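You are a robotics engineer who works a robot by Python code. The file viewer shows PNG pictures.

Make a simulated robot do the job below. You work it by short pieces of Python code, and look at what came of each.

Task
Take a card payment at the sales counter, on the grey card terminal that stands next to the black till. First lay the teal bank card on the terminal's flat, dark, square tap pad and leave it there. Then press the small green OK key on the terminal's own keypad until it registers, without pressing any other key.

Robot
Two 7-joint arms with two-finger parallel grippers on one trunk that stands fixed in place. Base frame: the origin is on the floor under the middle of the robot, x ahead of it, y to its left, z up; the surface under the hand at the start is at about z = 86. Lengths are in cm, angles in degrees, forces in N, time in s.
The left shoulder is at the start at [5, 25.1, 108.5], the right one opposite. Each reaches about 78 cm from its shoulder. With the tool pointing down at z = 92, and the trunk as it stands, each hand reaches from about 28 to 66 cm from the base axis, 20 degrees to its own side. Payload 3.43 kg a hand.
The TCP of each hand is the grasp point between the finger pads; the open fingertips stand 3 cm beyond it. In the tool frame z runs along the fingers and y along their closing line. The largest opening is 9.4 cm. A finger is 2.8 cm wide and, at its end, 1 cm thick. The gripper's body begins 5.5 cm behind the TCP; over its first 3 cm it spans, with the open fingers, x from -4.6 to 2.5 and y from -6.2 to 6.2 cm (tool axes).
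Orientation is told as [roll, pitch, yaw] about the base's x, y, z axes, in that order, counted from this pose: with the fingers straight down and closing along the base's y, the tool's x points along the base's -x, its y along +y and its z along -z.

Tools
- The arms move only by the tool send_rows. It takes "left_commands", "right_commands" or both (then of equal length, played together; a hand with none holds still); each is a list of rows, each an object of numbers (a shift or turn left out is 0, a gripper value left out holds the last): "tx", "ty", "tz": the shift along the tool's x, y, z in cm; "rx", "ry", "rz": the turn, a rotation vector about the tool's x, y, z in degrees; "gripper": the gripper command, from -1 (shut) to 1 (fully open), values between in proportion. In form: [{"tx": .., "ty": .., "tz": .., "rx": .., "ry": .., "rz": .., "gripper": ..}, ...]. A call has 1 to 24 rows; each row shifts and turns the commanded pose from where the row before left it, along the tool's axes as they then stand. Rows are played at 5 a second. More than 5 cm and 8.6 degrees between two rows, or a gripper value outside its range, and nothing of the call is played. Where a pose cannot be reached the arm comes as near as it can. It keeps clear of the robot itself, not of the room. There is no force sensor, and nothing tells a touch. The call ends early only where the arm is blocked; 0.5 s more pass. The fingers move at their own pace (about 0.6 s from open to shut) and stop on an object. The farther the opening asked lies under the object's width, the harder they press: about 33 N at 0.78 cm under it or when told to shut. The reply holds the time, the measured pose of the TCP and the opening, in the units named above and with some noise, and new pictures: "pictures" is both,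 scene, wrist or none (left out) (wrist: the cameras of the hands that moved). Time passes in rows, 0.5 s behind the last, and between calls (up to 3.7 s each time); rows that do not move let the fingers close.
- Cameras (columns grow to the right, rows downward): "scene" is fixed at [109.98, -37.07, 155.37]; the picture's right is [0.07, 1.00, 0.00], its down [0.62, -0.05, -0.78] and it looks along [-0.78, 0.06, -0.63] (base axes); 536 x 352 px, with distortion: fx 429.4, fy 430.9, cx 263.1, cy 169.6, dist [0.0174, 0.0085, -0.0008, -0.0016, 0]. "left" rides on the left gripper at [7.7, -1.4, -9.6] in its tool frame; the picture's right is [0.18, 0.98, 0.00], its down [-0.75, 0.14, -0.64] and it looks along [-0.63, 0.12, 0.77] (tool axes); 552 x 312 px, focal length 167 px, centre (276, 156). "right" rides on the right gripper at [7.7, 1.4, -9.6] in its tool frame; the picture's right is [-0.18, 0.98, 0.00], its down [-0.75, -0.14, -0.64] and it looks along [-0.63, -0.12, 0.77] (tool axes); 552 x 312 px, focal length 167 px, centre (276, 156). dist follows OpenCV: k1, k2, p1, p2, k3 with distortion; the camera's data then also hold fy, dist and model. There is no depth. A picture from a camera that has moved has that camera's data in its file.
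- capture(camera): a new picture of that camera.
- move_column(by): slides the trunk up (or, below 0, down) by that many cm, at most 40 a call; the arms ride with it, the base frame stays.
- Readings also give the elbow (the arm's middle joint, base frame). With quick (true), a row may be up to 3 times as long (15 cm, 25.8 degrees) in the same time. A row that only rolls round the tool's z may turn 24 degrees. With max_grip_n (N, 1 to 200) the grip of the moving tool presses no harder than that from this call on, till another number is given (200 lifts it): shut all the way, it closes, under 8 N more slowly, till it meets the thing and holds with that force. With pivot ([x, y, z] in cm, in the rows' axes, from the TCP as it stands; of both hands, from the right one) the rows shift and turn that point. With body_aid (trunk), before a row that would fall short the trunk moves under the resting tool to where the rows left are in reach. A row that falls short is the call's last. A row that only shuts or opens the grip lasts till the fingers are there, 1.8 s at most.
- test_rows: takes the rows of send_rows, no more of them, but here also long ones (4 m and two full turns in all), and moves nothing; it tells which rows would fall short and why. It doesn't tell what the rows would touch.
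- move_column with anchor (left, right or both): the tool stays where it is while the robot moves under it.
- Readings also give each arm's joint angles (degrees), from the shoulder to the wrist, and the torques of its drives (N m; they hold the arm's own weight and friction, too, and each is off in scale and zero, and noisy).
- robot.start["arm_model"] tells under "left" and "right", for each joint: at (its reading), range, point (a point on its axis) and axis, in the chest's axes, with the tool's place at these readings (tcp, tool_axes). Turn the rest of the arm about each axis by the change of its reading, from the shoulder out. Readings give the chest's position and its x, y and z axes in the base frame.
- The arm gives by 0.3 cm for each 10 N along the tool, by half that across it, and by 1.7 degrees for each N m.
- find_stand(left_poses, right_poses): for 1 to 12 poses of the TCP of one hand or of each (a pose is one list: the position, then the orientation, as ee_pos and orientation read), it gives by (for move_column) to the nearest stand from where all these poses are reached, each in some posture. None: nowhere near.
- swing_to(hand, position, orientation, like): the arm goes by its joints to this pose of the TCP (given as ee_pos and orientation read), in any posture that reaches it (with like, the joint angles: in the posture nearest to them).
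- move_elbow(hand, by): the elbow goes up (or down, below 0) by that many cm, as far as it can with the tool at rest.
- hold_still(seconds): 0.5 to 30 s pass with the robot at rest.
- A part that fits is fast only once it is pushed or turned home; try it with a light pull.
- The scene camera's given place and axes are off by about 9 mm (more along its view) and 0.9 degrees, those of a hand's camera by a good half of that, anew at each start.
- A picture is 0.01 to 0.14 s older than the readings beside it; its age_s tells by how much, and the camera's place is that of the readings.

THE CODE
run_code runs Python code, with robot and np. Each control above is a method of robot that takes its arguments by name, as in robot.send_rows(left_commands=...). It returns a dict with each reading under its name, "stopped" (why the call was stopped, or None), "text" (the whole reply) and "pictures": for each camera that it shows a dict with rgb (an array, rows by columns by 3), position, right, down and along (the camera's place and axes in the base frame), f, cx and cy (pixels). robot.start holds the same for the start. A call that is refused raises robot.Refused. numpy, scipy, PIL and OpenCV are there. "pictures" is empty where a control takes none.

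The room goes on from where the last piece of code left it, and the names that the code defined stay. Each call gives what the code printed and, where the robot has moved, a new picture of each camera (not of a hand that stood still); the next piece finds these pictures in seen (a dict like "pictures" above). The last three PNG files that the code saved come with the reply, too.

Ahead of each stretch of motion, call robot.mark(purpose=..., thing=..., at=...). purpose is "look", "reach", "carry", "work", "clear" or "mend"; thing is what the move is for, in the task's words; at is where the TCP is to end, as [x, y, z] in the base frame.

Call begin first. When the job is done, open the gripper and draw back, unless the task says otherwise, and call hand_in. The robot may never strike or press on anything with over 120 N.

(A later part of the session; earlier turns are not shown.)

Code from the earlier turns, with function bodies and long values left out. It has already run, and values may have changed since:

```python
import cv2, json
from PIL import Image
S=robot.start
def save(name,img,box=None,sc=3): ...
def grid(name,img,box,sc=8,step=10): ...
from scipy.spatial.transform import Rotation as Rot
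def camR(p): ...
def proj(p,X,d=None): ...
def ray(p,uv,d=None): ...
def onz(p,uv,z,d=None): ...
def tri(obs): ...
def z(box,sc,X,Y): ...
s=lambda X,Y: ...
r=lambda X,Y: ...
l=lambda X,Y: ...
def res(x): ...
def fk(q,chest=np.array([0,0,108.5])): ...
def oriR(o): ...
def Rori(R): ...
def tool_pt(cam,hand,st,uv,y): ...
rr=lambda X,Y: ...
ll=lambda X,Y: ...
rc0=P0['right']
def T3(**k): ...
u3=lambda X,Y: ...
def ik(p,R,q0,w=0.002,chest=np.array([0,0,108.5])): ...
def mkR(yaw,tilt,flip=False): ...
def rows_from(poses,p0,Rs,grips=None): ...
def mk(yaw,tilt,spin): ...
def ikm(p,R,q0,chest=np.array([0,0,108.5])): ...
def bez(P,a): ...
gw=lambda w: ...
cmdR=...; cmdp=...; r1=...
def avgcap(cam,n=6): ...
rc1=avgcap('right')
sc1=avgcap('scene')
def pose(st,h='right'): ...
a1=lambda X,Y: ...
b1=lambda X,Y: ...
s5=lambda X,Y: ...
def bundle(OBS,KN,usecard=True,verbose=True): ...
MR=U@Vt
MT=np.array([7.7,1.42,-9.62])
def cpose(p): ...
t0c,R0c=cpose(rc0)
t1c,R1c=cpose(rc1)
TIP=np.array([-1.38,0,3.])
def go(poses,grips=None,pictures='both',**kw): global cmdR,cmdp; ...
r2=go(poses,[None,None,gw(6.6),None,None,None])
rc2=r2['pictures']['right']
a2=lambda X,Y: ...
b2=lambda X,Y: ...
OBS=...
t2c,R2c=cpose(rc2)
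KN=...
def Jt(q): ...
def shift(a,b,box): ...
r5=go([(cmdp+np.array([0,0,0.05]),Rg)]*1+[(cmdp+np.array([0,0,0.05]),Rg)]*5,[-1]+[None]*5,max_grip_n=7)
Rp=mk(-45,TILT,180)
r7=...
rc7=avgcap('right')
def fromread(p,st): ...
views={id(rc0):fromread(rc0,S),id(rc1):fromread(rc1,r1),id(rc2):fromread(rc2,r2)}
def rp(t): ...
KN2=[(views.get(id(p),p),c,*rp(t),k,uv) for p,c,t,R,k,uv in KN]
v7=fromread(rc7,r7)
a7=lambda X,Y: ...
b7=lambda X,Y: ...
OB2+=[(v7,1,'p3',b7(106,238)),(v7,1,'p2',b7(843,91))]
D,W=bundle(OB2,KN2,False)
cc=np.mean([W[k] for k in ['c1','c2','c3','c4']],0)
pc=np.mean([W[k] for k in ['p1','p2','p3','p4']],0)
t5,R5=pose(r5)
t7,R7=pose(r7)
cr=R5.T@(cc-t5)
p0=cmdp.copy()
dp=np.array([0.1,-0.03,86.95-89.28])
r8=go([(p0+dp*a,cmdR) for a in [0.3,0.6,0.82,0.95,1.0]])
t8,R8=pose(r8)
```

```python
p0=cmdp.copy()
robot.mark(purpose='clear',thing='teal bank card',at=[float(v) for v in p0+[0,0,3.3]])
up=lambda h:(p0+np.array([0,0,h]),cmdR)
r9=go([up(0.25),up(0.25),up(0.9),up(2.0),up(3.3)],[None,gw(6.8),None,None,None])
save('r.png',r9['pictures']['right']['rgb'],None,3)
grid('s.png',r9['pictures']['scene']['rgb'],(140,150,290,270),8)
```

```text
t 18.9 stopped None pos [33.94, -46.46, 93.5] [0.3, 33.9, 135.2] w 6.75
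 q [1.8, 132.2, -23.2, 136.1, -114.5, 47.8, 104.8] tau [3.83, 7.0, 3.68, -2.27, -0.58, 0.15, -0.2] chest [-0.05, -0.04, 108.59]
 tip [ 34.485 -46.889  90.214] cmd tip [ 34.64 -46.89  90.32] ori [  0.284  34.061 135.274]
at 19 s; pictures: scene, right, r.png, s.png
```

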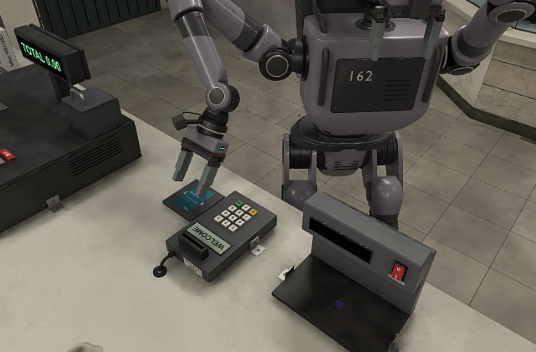

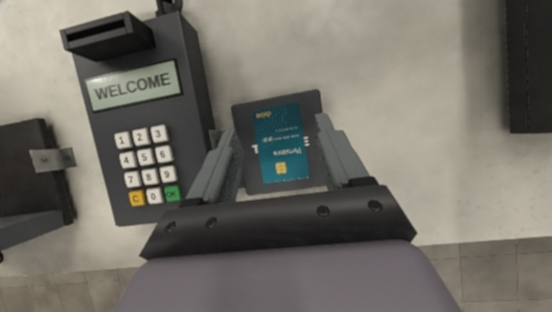

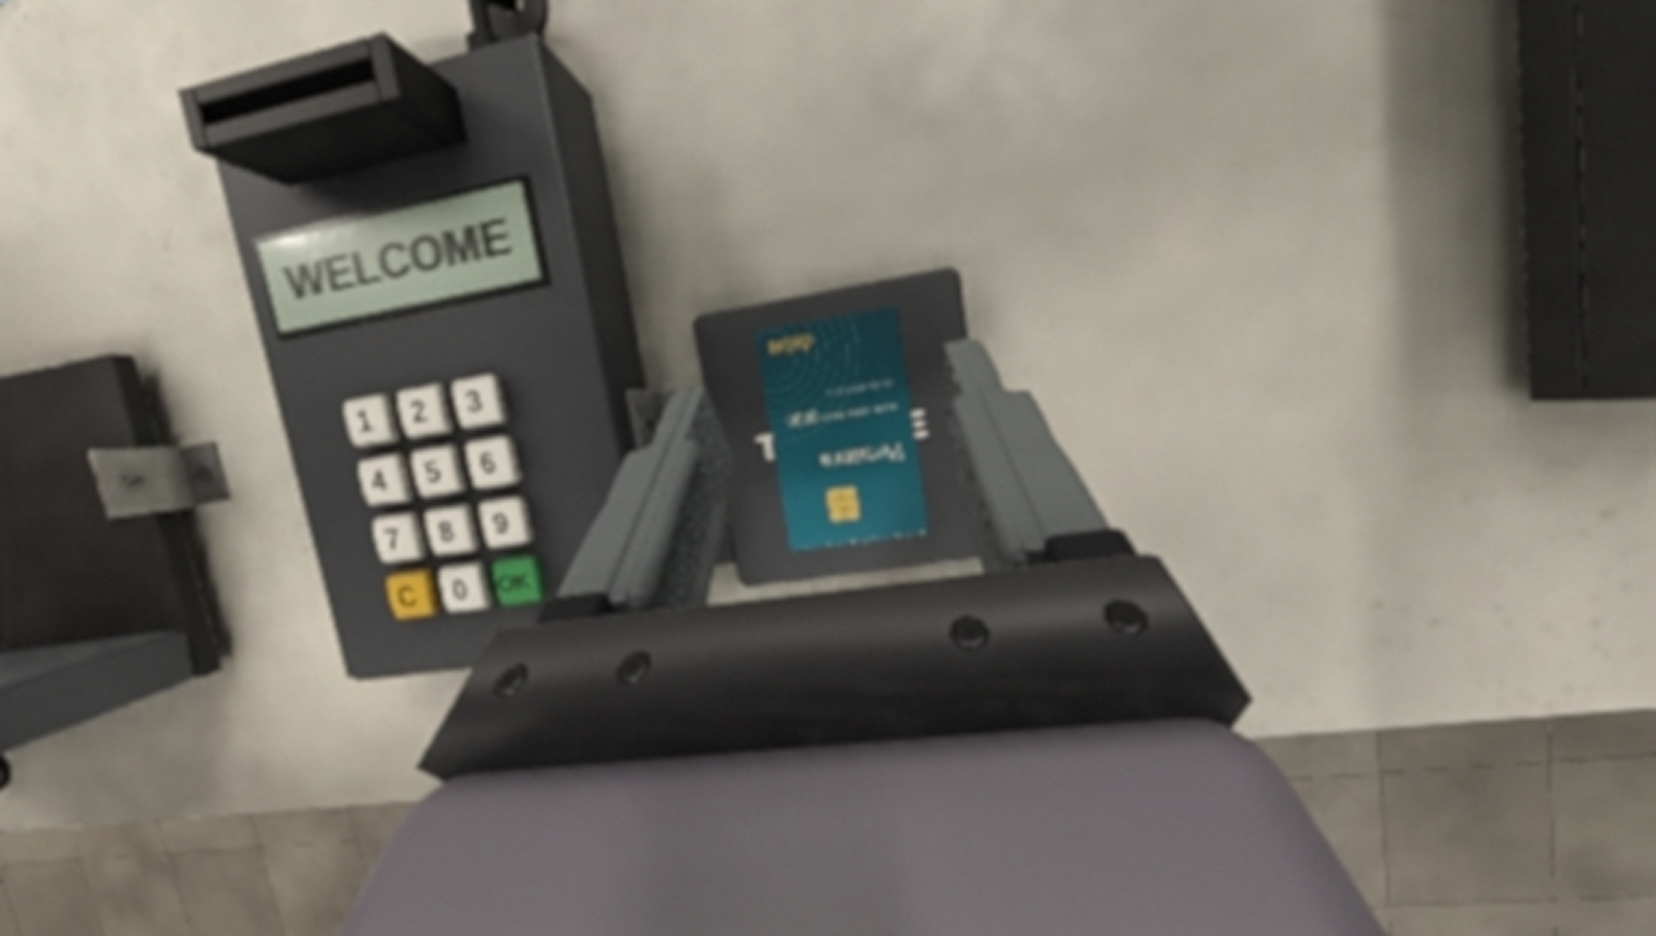

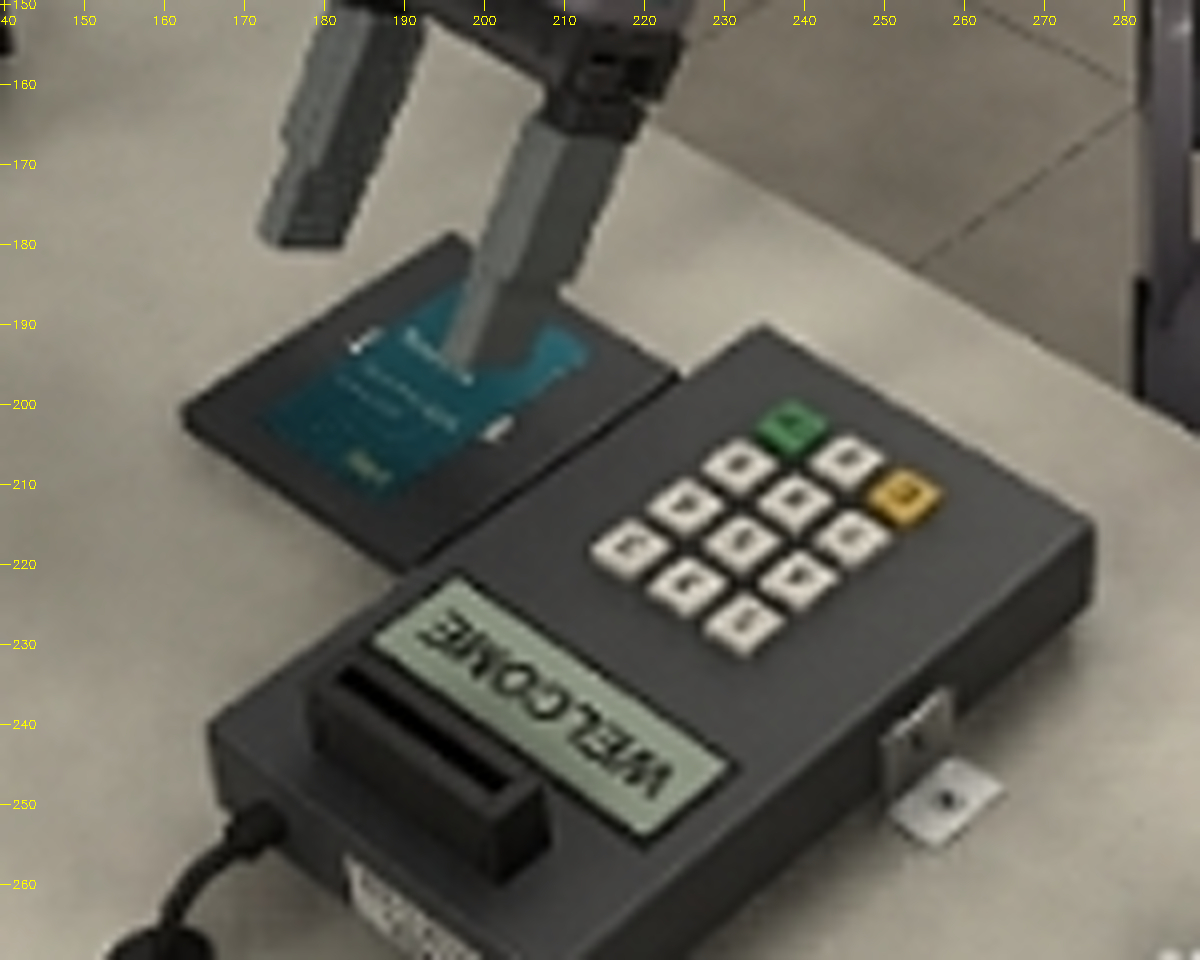

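```python
U_=np.array([1,-1,0])/np.sqrt(2); V_=np.array([1,1,0])/np.sqrt(2)
okc=W['ok'].copy()
tipk=okc-0.15*U_-0.45*V_; tipk[2]=92.0
tip0=cmdp+cmdR@TIP
N=9; aa=np.linspace(0,1,N+1)[1:]; ss=0.3*aa+0.7*(3*aa**2-2*aa**3)
tips=[bez([tip0,tip0+[0,0,5],tipk+[-0.5,-1,3],tipk],s_) for s_ in ss]
print(np.array([[t_@U_,t_@V_,t_[2]] for t_ in tips]))
poses=[(t_-Rp@TIP,Rp) for t_ in tips]
t=robot.test_rows(right_commands=rows_from(poses,cmdp,cmdR)); print(t['text'])
if 'every row' in t['text']:
    robot.mark(purpose='reach',thing='green OK key',at=[float(v) for v in poses[-1][0]])
    r10=go(poses,[-1]+[None]*(N-1),max_grip_n=25)
    t_,R_=pose(r10); print('tip',t_+R_@TIP,'cmd',cmdp+cmdR@TIP)
    save('r.png',r10['pictures']['right']['rgb'],None,3)
    grid('s.png',r10['pictures']['scene']['rgb'],(195,165,285,245),12)
```

```text
[[57.537 -8.813 91.03 ]
 [57.372 -8.24  92.179]
 [56.982 -6.896 93.257]
 [56.38  -4.82  93.955]
 [55.676 -2.404 94.132]
 [55.029 -0.194 93.818]
 [54.564  1.378 93.186]
 [54.316  2.195 92.488]
 [54.231  2.465 92.   ]]
every row is in reach
t 21.1 stopped None pos [39.83, -36.18, 95.38] [0.0, 34.0, 134.9] w 0.0
 q [-25.4, 133.3, 18.5, 131.4, -103.9, 65.6, 115.0] tau [7.92, 4.98, 3.8, -2.18, -0.62, 0.24, -0.29] chest [-0.06, 0.09, 108.47]
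 tip [ 40.328 -36.377  92.019] cmd tip [ 40.326 -36.488  92.099] ori [  0.026  34.043 134.891]
tip [ 40.207 -36.558  92.121] cmd [ 40.09  -36.604  92.   ]
at 21 s; pictures: scene, right, r.png, s.png
```

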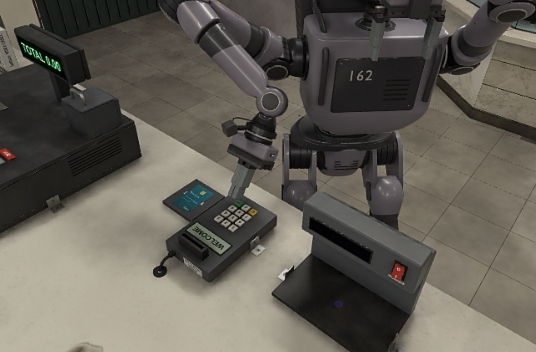

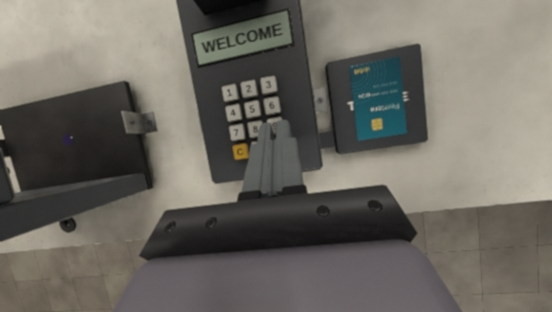

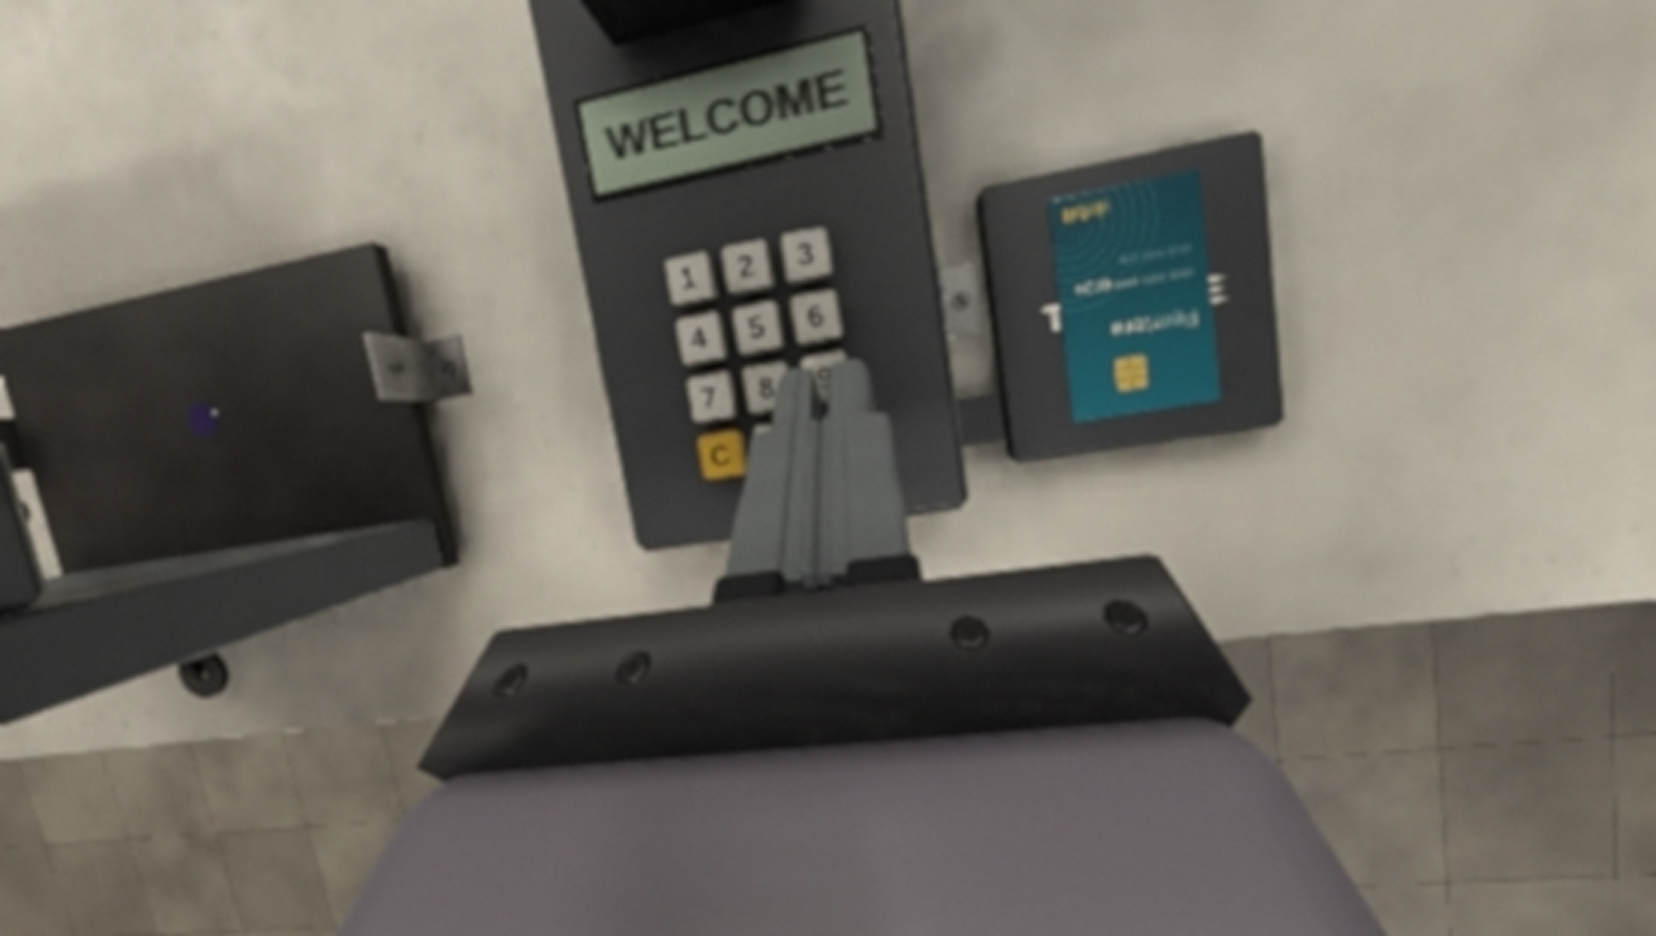

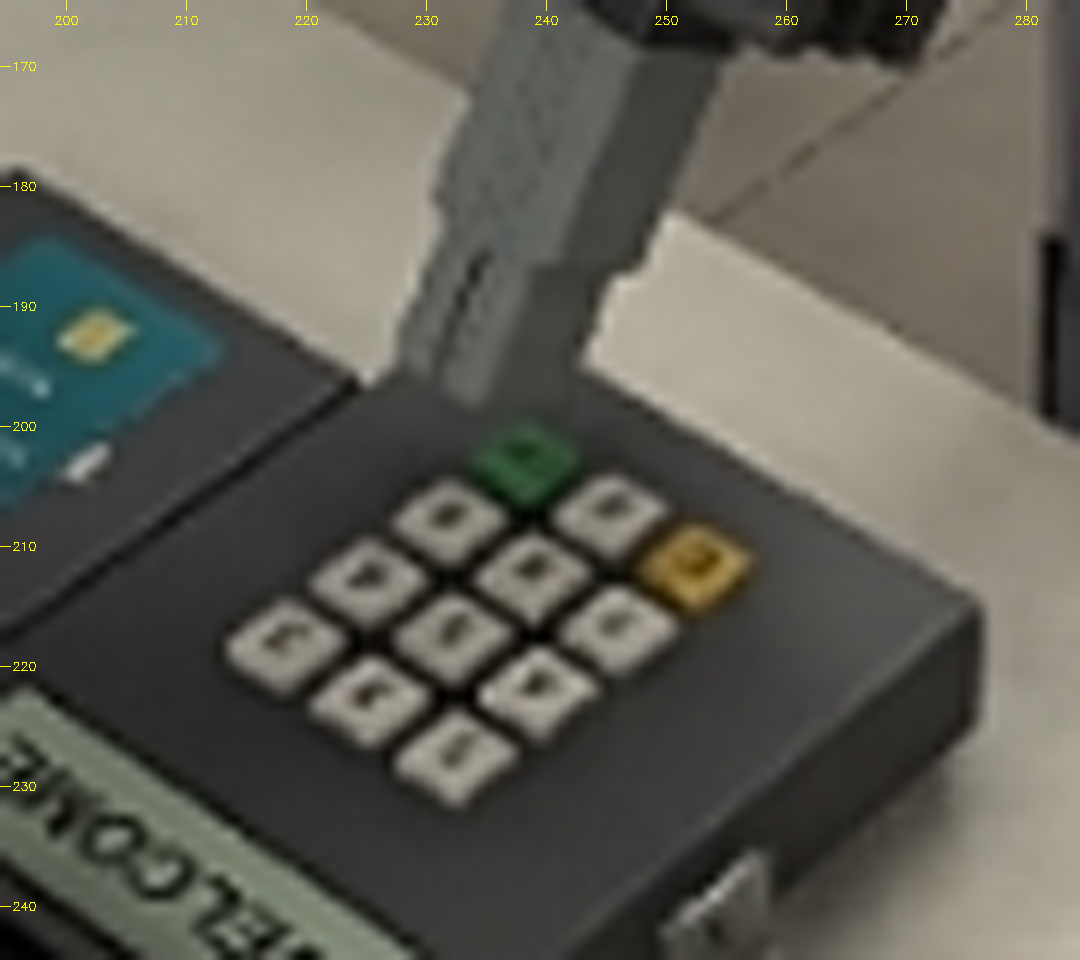

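```python
rc10=avgcap('right'); v10=fromread(rc10,r10); t10,R10=pose(r10)
box=(215,65,315,175); sc=10
im=cv2.resize(rc10['rgb'][box[1]:box[3],box[0]:box[2]],None,fx=sc,fy=sc,interpolation=cv2.INTER_CUBIC).copy()
def P_(X): return tuple(((proj(v10,X,D[1])[0]-box[:2]+0.5)*sc).round().astype(int).tolist())
for k in ['k1','k2','k3','k7','k8','k9','kC','k0','ok']:
    cv2.circle(im,P_(W[k]),4,(255,0,0),-1)
    pts=[P_(W[k]+0.85*(a*U_+b*V_)) for a,b in [(1,1),(1,-1),(-1,-1),(-1,1)]]
    cv2.polylines(im,[np.array(pts)],True,(255,0,0),1)
cv2.polylines(im,[np.array([P_(t10+R10@np.array(p)) for p in [(1.38,1,3),(1.38,-1,3),(-1.38,-1,3),(-1.38,1,3)]])],True,(255,255,0),1)
e=[t10+R10@np.array([-1.38,y,3]) for y in (-1,1)]
cv2.line(im,*[P_(np.r_[p[:2],W['ok'][2]]) for p in e],(0,255,255),2)
Image.fromarray(im).save('r.png')
for p in e: print((p-W['ok'])@U_,(p-W['ok'])@V_,p[2])
sc10=avgcap('scene'); box=(210,175,270,235); sc=16
im=cv2.resize(np.clip(sc10['rgb']*1.6,0,255).astype(np.uint8)[box[1]:box[3],box[0]:box[2]],None,fx=sc,fy=sc,interpolation=cv2.INTER_CUBIC).copy()
def Q_(X): return tuple(((proj(sc10,X,D[0])[0]-box[:2]+0.5)*sc).round().astype(int).tolist())
for k in ['k8','k9','kC','k0','ok']: cv2.circle(im,Q_(W[k]),4,(255,0,0),-1)
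cv2.polylines(im,[np.array([Q_(t10+R10@np.array(p)) for p in [(1.38,1,3),(1.38,-1,3),(-1.38,-1,3),(-1.38,1,3)]])],True,(255,255,0),1)
Image.fromarray(im).save('s.png')
```

```text
-0.09824920001800719 0.6649772040428321 92.12120107554524
-0.10173985674980528 -1.3350197497837455 92.12120107554524
at 21 s; pictures: r.png, s.png
```

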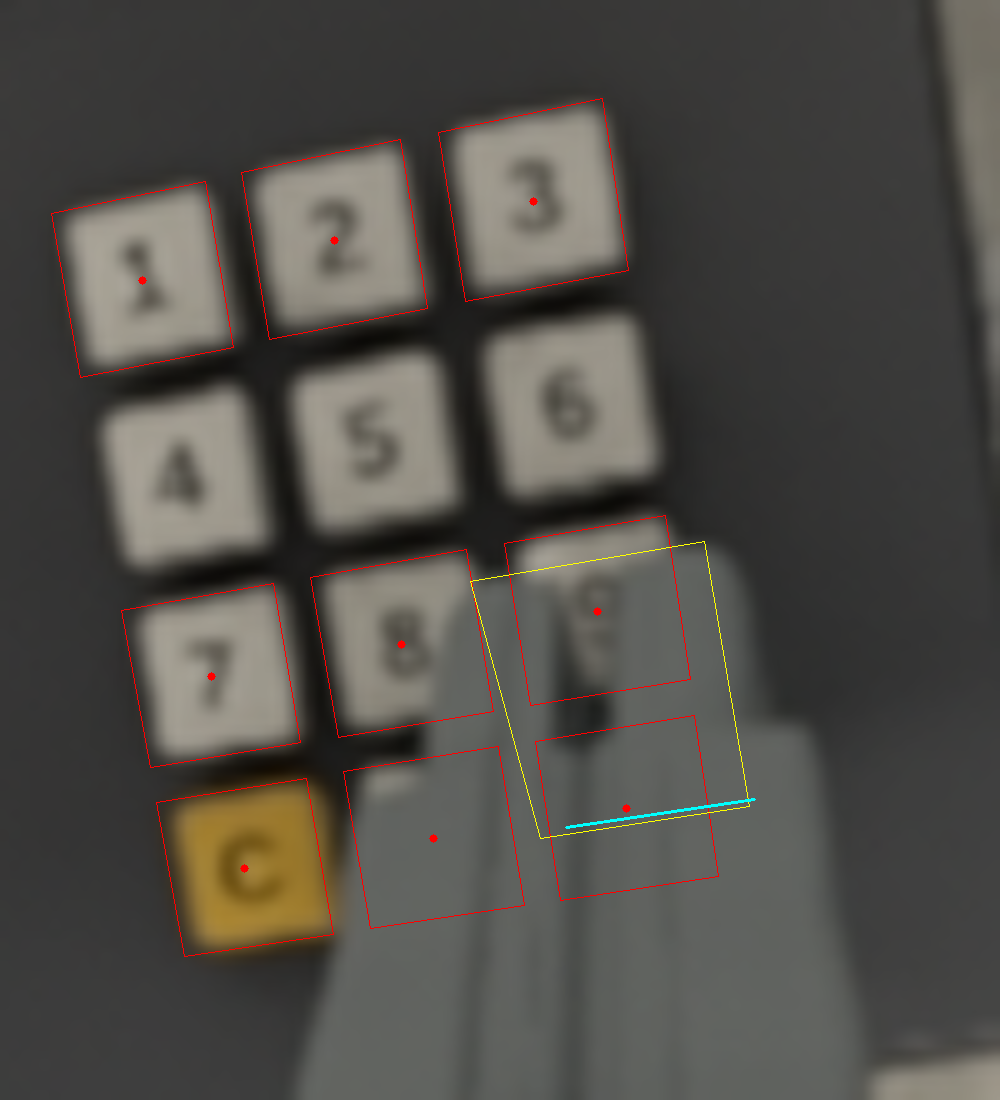

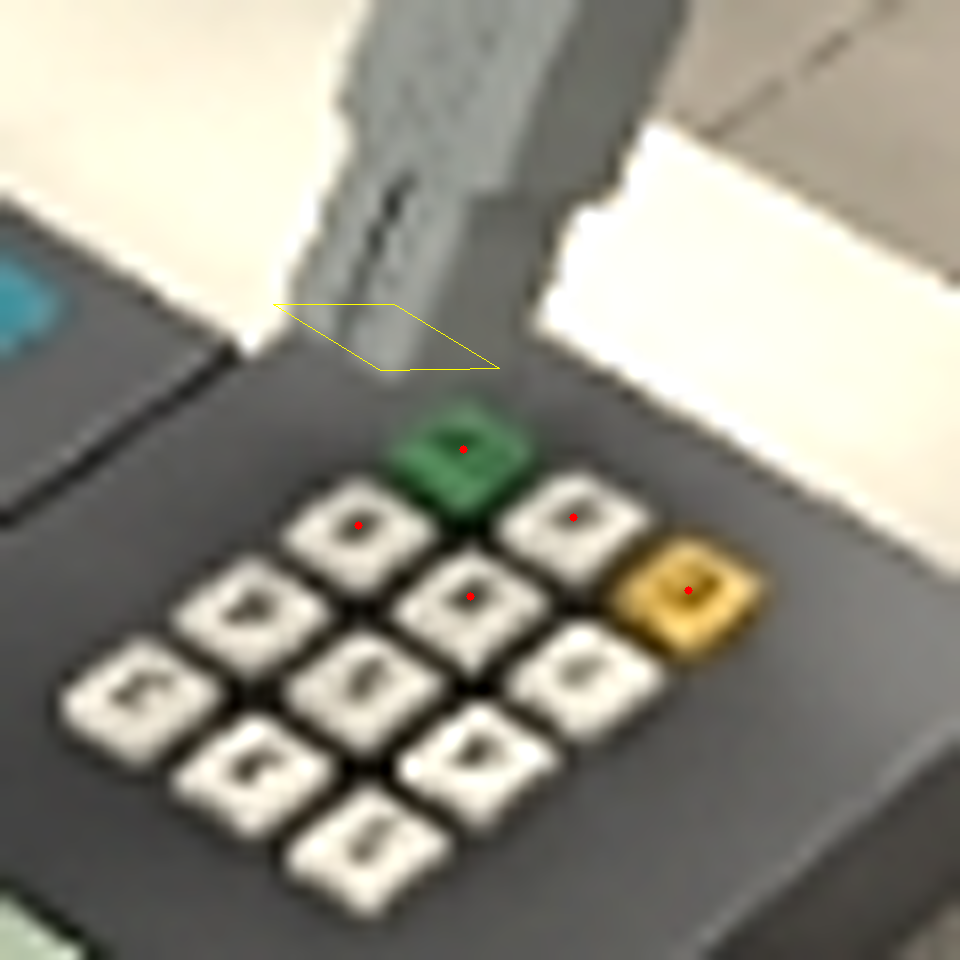

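```python
p0=cmdp.copy(); lat=-0.2*V_-0.05*U_
tz=lambda zt,f=1.0:(p0+lat*f+np.array([0,0,zt-92.12]),Rp)
poses=[tz(91.55,0.8),tz(91.0),tz(90.55),tz(90.2),tz(89.9)]
robot.mark(purpose='work',thing='green OK key',at=[float(v) for v in poses[-1][0]])
r11=go(poses)
t_,R_=pose(r11); tp=t_+R_@TIP; print('tip',tp,'cmd',cmdp+cmdR@TIP,(tp-W['ok'])@U_,(tp-W['ok'])@V_)
save('r.png',r11['pictures']['right']['rgb'],None,3)
sc11=avgcap('scene')
grid('s.png',np.clip(sc11['rgb']*1.5,0,255).astype(np.uint8),(180,175,280,260),12)
```

```text
t 22.4 stopped None pos [39.56, -36.2, 93.52] [0.0, 34.4, 135.0] w 0.0
 q [-28.7, 133.1, 17.6, 132.5, -108.8, 64.8, 119.0] tau [4.84, 4.01, 3.3, -0.46, 0.17, -0.68, -0.13] chest [-0.09, 0.03, 108.58]
 tip [ 39.896 -36.564  90.216] cmd tip [ 40.149 -36.594  89.879] ori [  0.053  34.482 135.009]
tip [ 39.953 -36.593  90.265] cmd [ 39.913 -36.71   89.78 ] -0.254032888738849 -0.5391510947578949
at 22 s; pictures: scene, right, r.png, s.png
```

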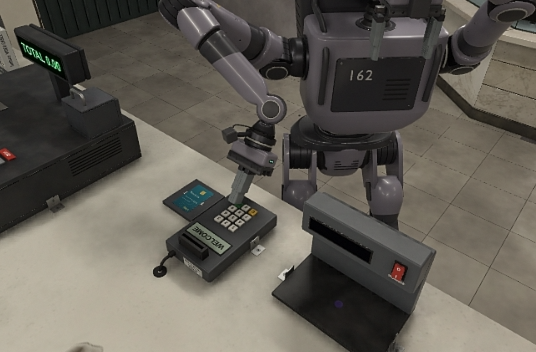

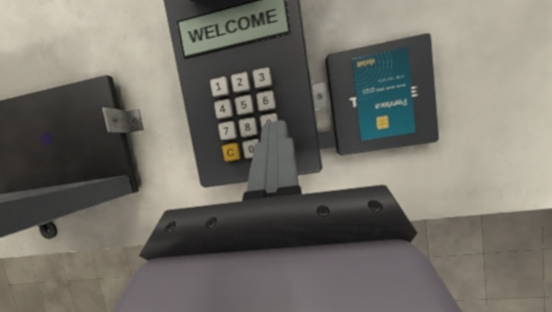

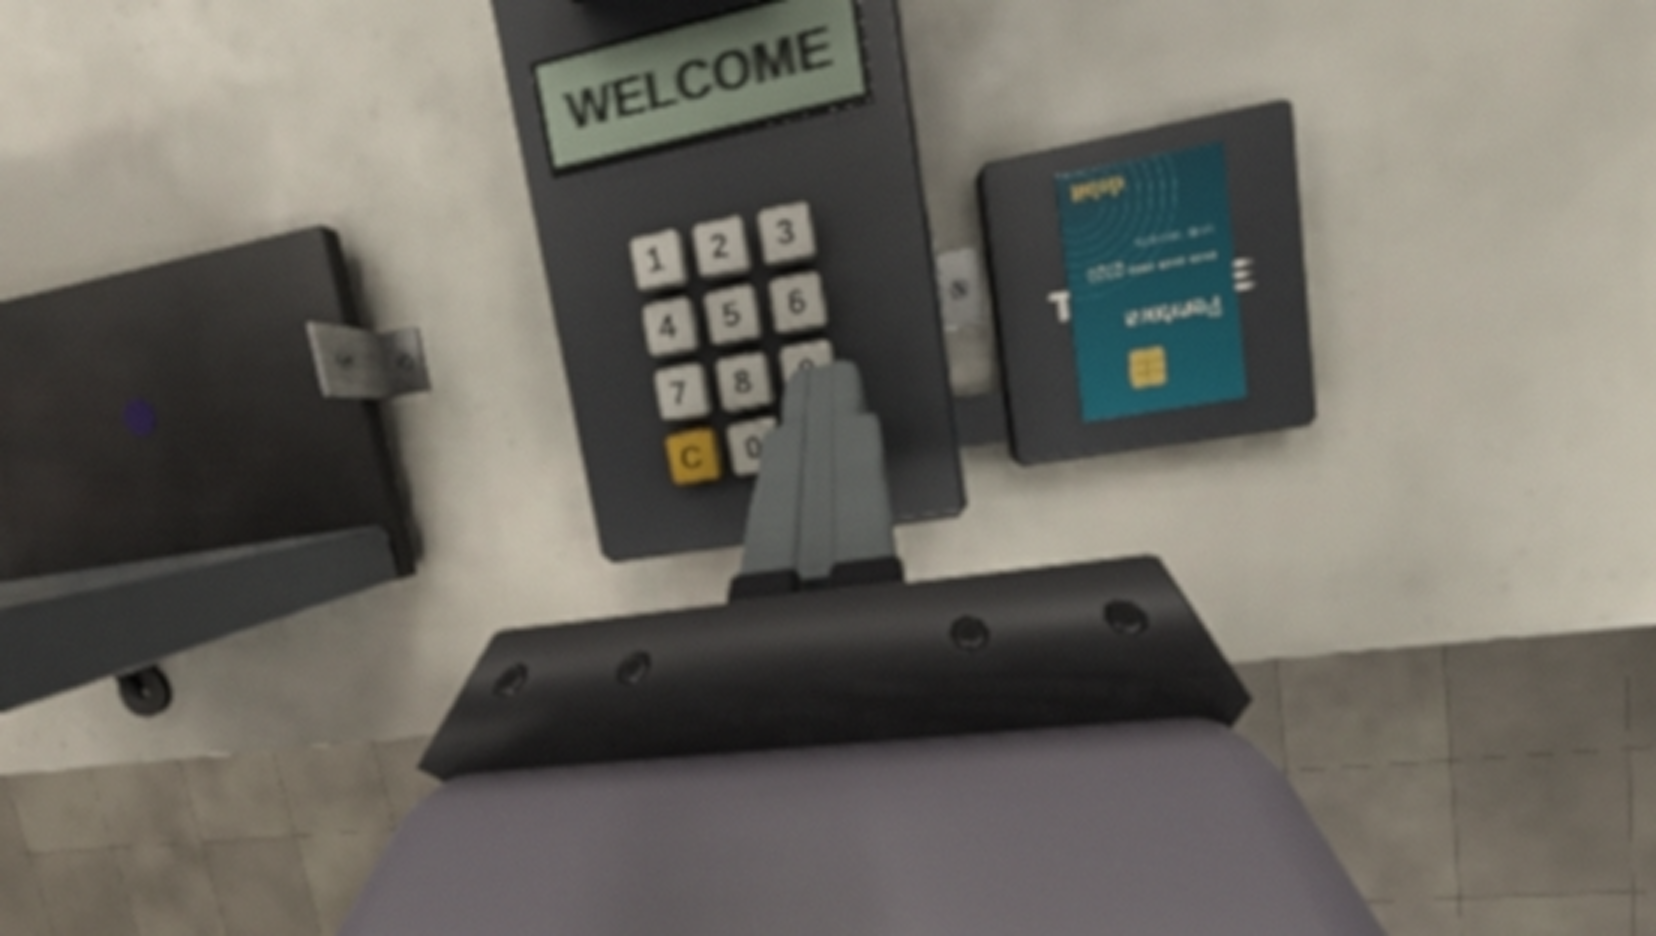

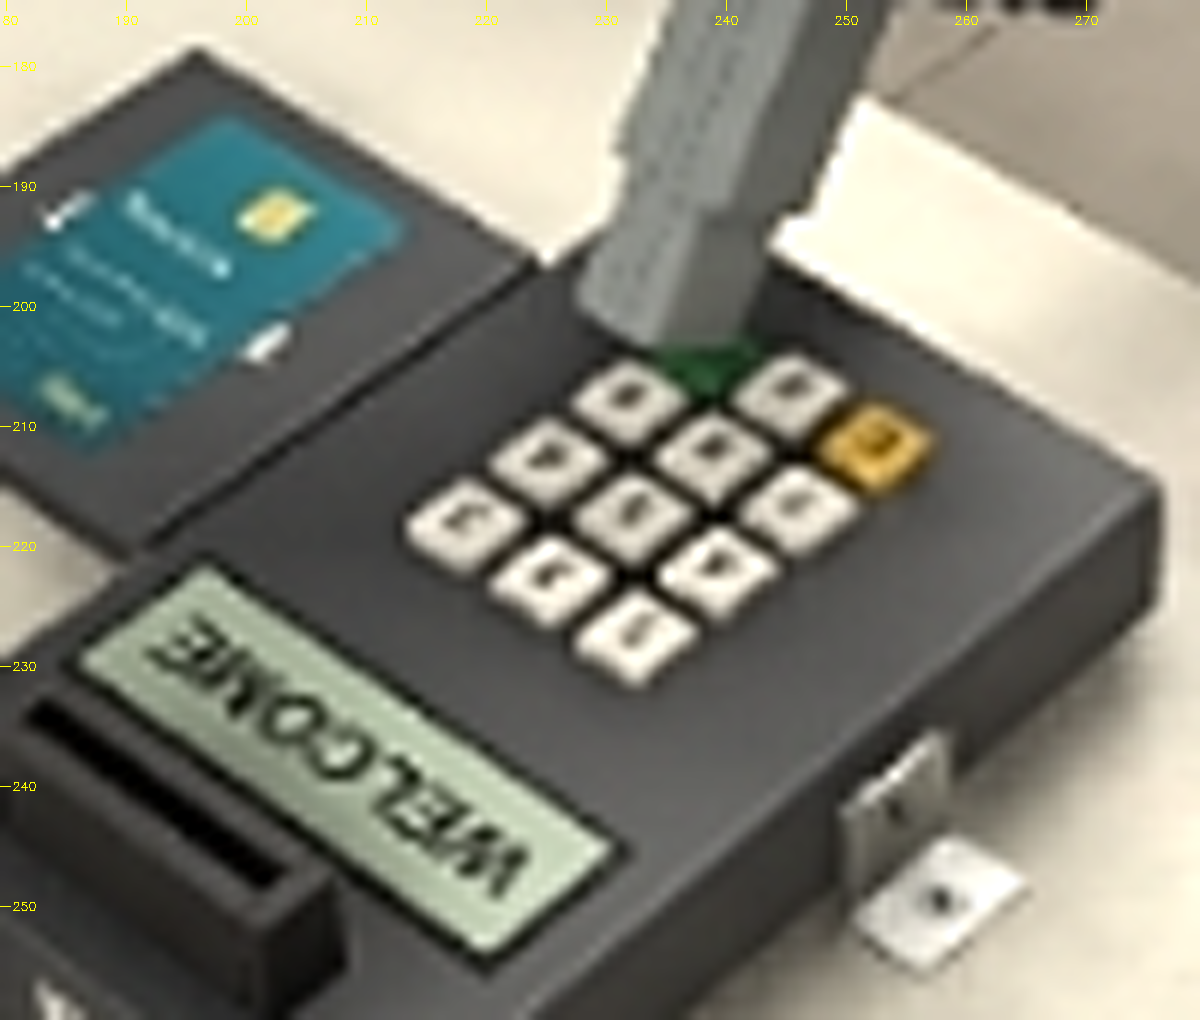

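```python
sc11=avgcap('scene',12)
box=(220,190,262,225); sc=16
def crop(p,g):
    return cv2.resize(np.clip(p['rgb']*g,0,255).astype(np.uint8)[box[1]:box[3],box[0]:box[2]],None,fx=sc,fy=sc,interpolation=cv2.INTER_CUBIC).copy()
ims=[]
for p in [sc1,sc10,sc11]:
    g=200/p['rgb'][250:300,60:120].mean()*1.2
    im=crop(p,g)
    for dz,col in [(0,(255,0,0)),(-0.35,(0,255,255))]:
        cv2.polylines(im,[np.array([Q_(W['ok']+0.8*(a*U_+b*V_)+[0,0,dz]) for a,b in [(1,1),(1,-1),(-1,-1),(-1,1)]])],True,col,1)
    ims.append(im)
Image.fromarray(np.vstack([np.hstack(ims[1:]),np.hstack([crop(sc10,1.7),crop(sc11,1.7)])])).save('s.png')
for k in ['k9','k8','k0','kC','k3']:
    u=proj(sc10,W[k],D[0])[0].round().astype(int); print(k,shift(sc10['rgb'],sc11['rgb'],(u[0]-5,u[1]-3,u[0]+6,u[1]+5)))
def gn(p): 
    a=p['rgb'].astype(float); return (a[...,1]-a[...,0])
for p in [sc10,sc11]: print(gn(p)[198:211,232:245].astype(int))
J=Jt(r11['right_joint angles']); dt=np.array(r11['right_joint torques'])-np.array(r10['right_joint torques']); print(np.linalg.lstsq(J,-dt,rcond=None)[0])
```

```text
k9 (array([ 0.076, -0.056]), np.float32(1.102513))
k8 (array([-0.094, -0.009]), np.float32(1.0147955))
k0 (array([-0.012,  0.086]), np.float32(1.0689596))
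kC (array([-0.014,  0.276]), np.float32(1.0949659))
k3 (array([0.024, 0.003]), np.float32(0.9882979))
[[ 0  0  1  1  0  1  2  1  1  1 -1 -1 -1]
 [ 0  0  1  1  2  5  6  6  4  1  0  0  0]
 [ 0  0  1  3  6 10 14 15 11  7  3  1  0]
 [ 0  1  3  8 13 19 22 23 21 16 10  4  1]
 [ 0  3  8 17 24 26 27 27 28 25 18  9  3]
 [ 0  4 14 25 32 32 30 31 31 28 22 12  3]
 [ 0  4 13 24 32 34 34 33 31 26 18  9  2]
 [-2  1  6 14 22 29 32 31 27 19 11  4  0]
 [-3 -2  0  4 12 18 23 24 18  9  3 -1 -3]
 [-3 -3 -3 -1  3  7 11 12  7  2 -2 -4 -4]
 [-3 -4 -4 -3 -1  1  3  3  1 -2 -3 -4 -4]
 [-5 -4 -4 -3 -2 -1 -1 -2 -1 -3 -3 -4 -4]
 [-4 -4 -3 -2 -3 -2 -3 -2 -3 -3 -3 -3 -3]]
[[ 2  2  2  2  2  1  1  0  0  0  1  0  0]
 [ 3  2  2  1  1  1  0  1  0  1  1  1  0]
 [ 2  3  1  1  0  1  1  1  1  1  1  0  0]
 [ 3  2  1  1  0  0  1  1  1  2  2  1  0]
 [ 1  2  2  3  2  2  2  3  3  5  5  2  1]
 [ 1  2  5  7  7  7  6  8 10 11 11  6  1]
 [ 0  3  8 13 17 16 15 15 16 17 14  8  2]
 [-1  2  8 16 20 23 23 21 19 16 11  5  0]
 [-2 -1  3 10 16 21 24 22 17 11  5  1 -2]
 [-3 -2 -1  2  7 13 17 16 10  5  1 -2 -4]
 [-4 -3 -3 -2  1  4  7  7  3 -1 -3 -3 -4]
 [-5 -4 -5 -3 -2 -1  0  0 -2 -3 -4 -4 -4]
 [-4 -4 -4 -3 -4 -3 -3 -3 -3 -3 -3 -3 -3]]
[-0.738 -3.584  8.659]
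at 22 s; pictures: s.png
```

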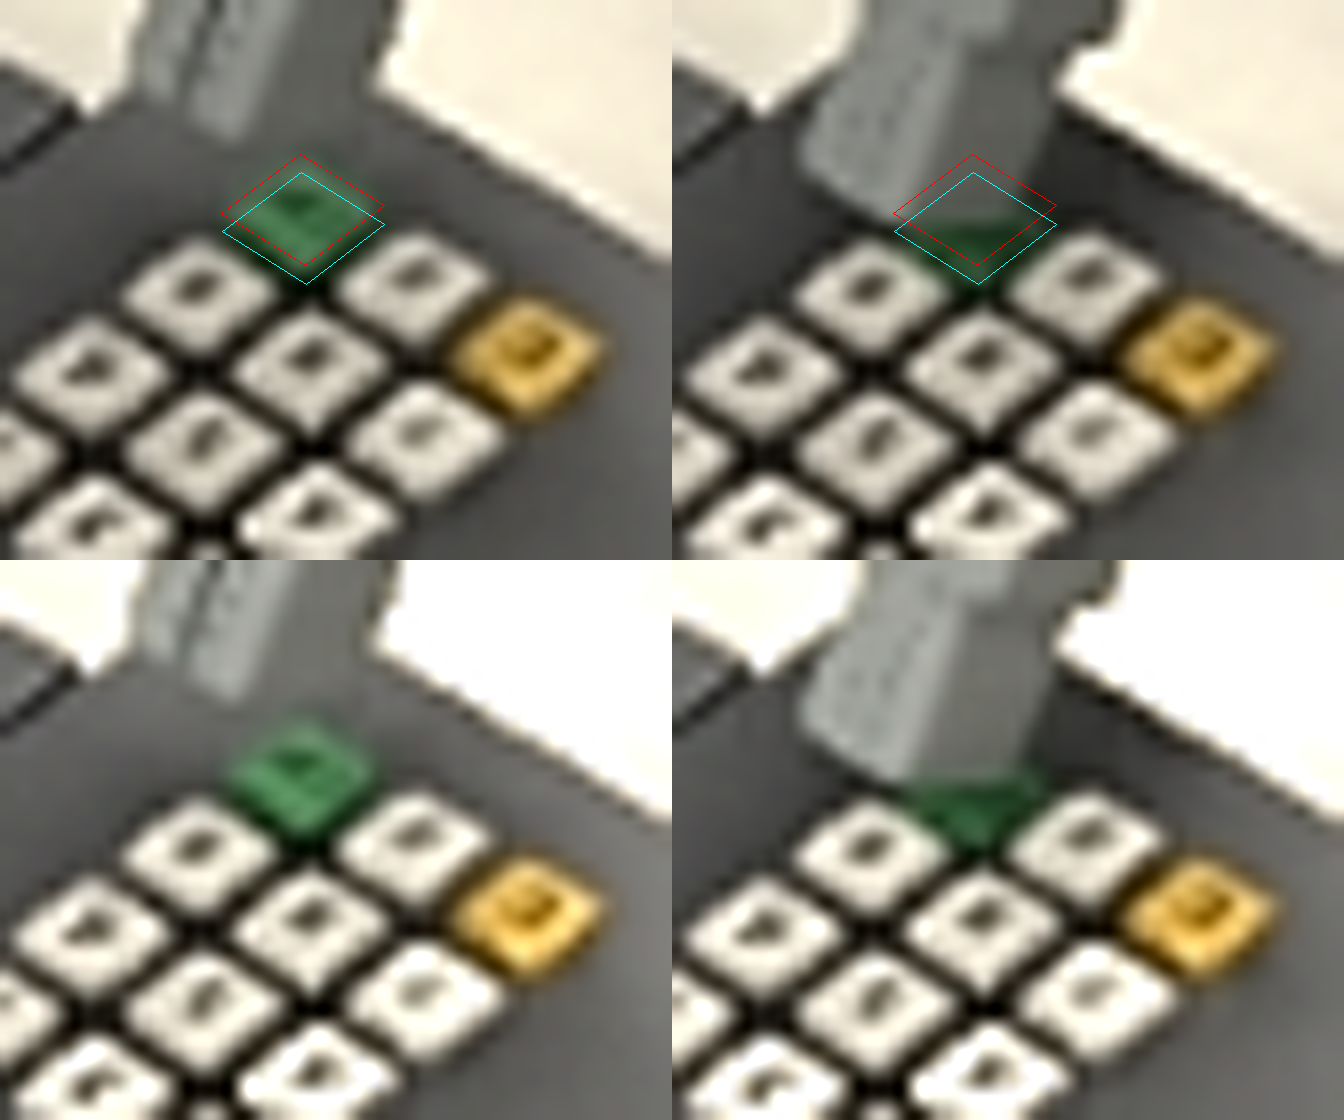

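```python
pn=cmdp+np.array([0,0,-0.25])
r12=go([(pn,Rp),(pn,Rp)])
t_,R_=pose(r12); tp=t_+R_@TIP; print('tip',tp,'cmd',cmdp+cmdR@TIP,(tp-W['ok'])@U_,(tp-W['ok'])@V_)
dt=np.array(r12['right_joint torques'])-np.array(r10['right_joint torques']); print(np.linalg.lstsq(J,-dt,rcond=None)[0])
sc12=avgcap('scene',12)
print(gn(sc12)[202:211,232:245].astype(int))
print(shift(r11['pictures']['right']['rgb'],r12['pictures']['right']['rgb'],(170,10,295,118)))
Image.fromarray(np.hstack([crop(sc11,1.7),crop(sc12,1.7)])).save('s.png')
save('r.png',r12['pictures']['right']['rgb'],None,3)
```

```text
t 22.9 stopped None pos [39.56, -36.19, 93.5] [0.3, 34.6, 135.0] w 0.0
 q [-28.9, 133.3, 17.7, 132.4, -108.9, 64.9, 119.1] tau [3.73, 3.98, 2.65, -0.39, 0.28, -1.3, -0.15] chest [-0.14, 0.04, 108.57]
 tip [ 39.971 -36.473  90.162] cmd tip [ 40.149 -36.594  89.629] ori [  0.222  34.593 135.06 ]
tip [ 39.95  -36.602  90.247] cmd [ 39.913 -36.71   89.53 ] -0.24976864420437983 -0.5477879184402817
[-2.718 -3.801 13.03 ]
[[ 2  2  3  3  2  2  2  2  3  4  4  2  1]
 [ 1  3  6  8  8  7  7  7  9 11 10  6  2]
 [ 1  3  8 14 16 16 15 14 15 16 13  8  2]
 [-1  2  8 16 21 22 23 21 18 15 11  5  0]
 [-2 -1  3 10 16 20 23 21 17 10  4  1 -2]
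 [-3 -2 -2  2  6 12 17 16 10  4 -1 -2 -4]
 [-3 -4 -4 -3  0  4  6  6  3  0 -3 -4 -4]
 [-4 -5 -4 -3 -2 -1  0  0 -1 -3 -4 -4 -4]
 [-4 -4 -3 -3 -3 -3 -3 -2 -3 -4 -3 -3 -3]]
(array([-0.037,  0.056]), np.float32(0.9995647))
at 23 s; pictures: scene, s.png, r.png
```

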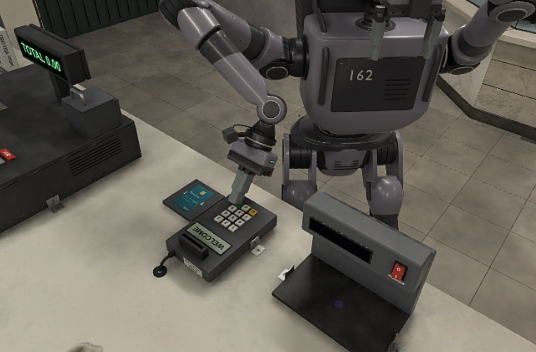

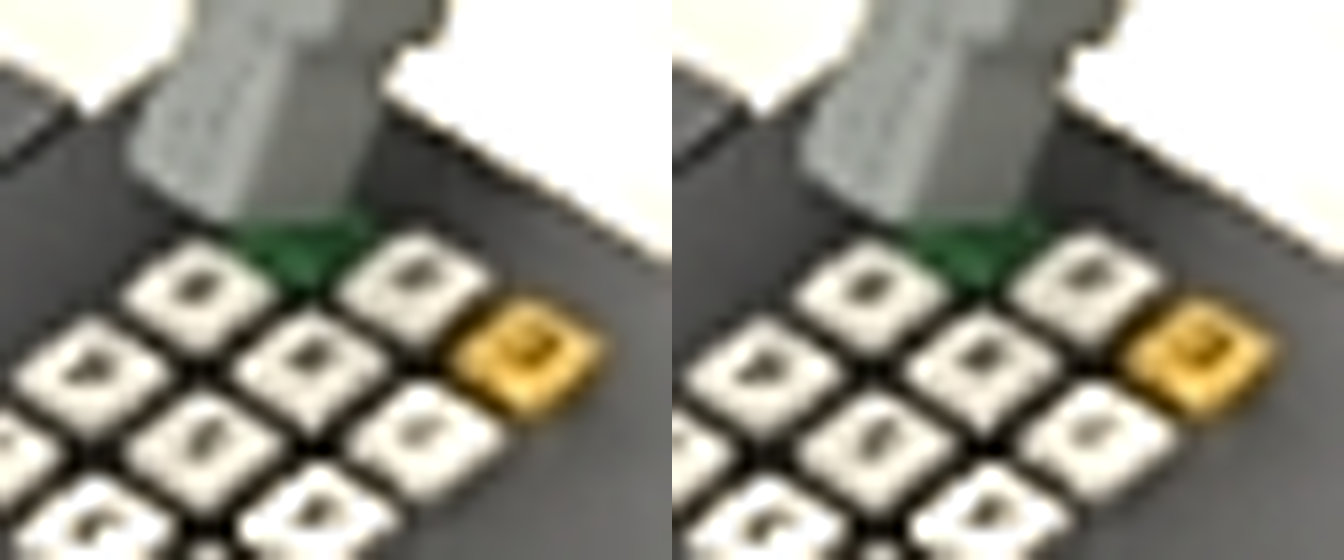

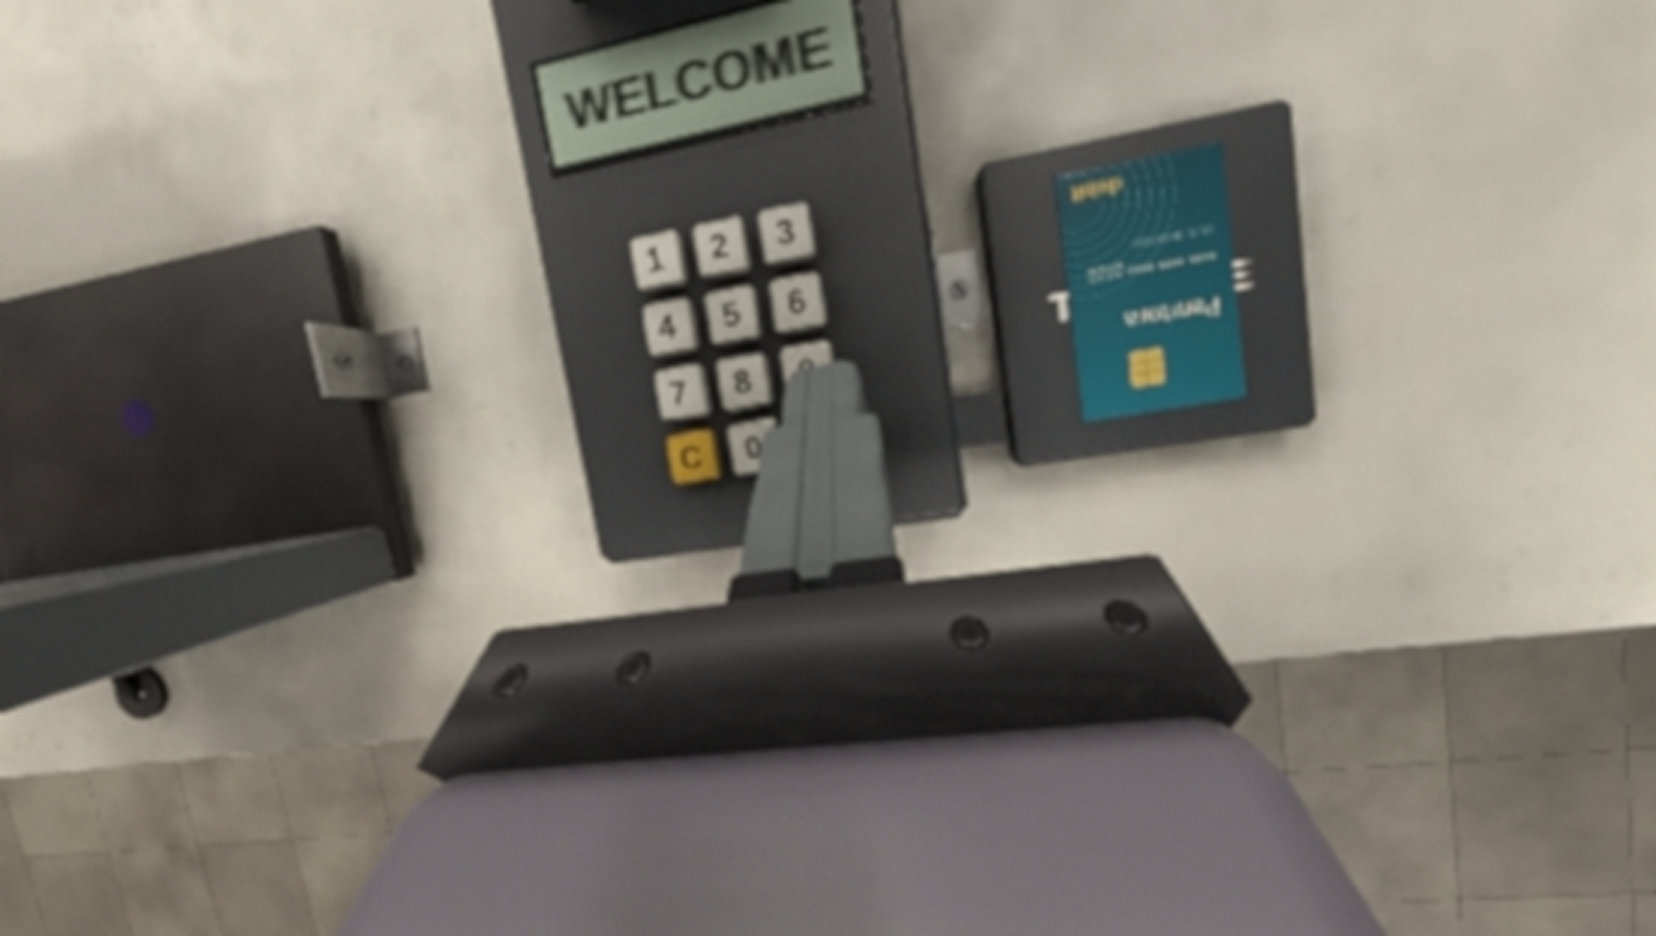

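```python
p0=cmdp.copy()
offs=[(0,0,0.9),(0,0,2.4),(0,0,4.8),(-0.2,-0.2,7.8),(-0.5,-0.6,10.8),(-0.8,-1.0,13.2),(-1.0,-1.3,14.7),(-1.1,-1.4,15.3)]
poses=[(p0+np.array(o),Rp) for o in offs]
t=robot.test_rows(right_commands=rows_from(poses,cmdp,cmdR)); print(t['text'])
if 'every row' in t['text']:
    robot.mark(purpose='clear',thing='green OK key',at=[float(v) for v in poses[-1][0]])
    r13=go(poses,[None,None,1]+[None]*5,max_grip_n=200)
    save('r.png',avgcap('right')['rgb'],(130,20,430,220),5)
    save('s.png',avgcap('scene')['rgb'],None,3)
```

```text
every row is in reach
t 24.9 stopped None pos [38.52, -37.88, 108.11] [-0.1, 33.9, 135.2] w 9.39
 q [-3.4, 130.2, 21.0, 125.0, -83.0, 77.9, 91.9] tau [5.47, 5.68, 4.27, -3.83, -0.76, -0.02, -0.19] chest [0.03, -0.02, 108.51]
 tip [ 38.949 -38.151 104.909] cmd tip [ 39.049 -37.994 104.929] ori [  0.064  33.933 134.987]
at 25 s; pictures: scene, right, r.png, s.png
```

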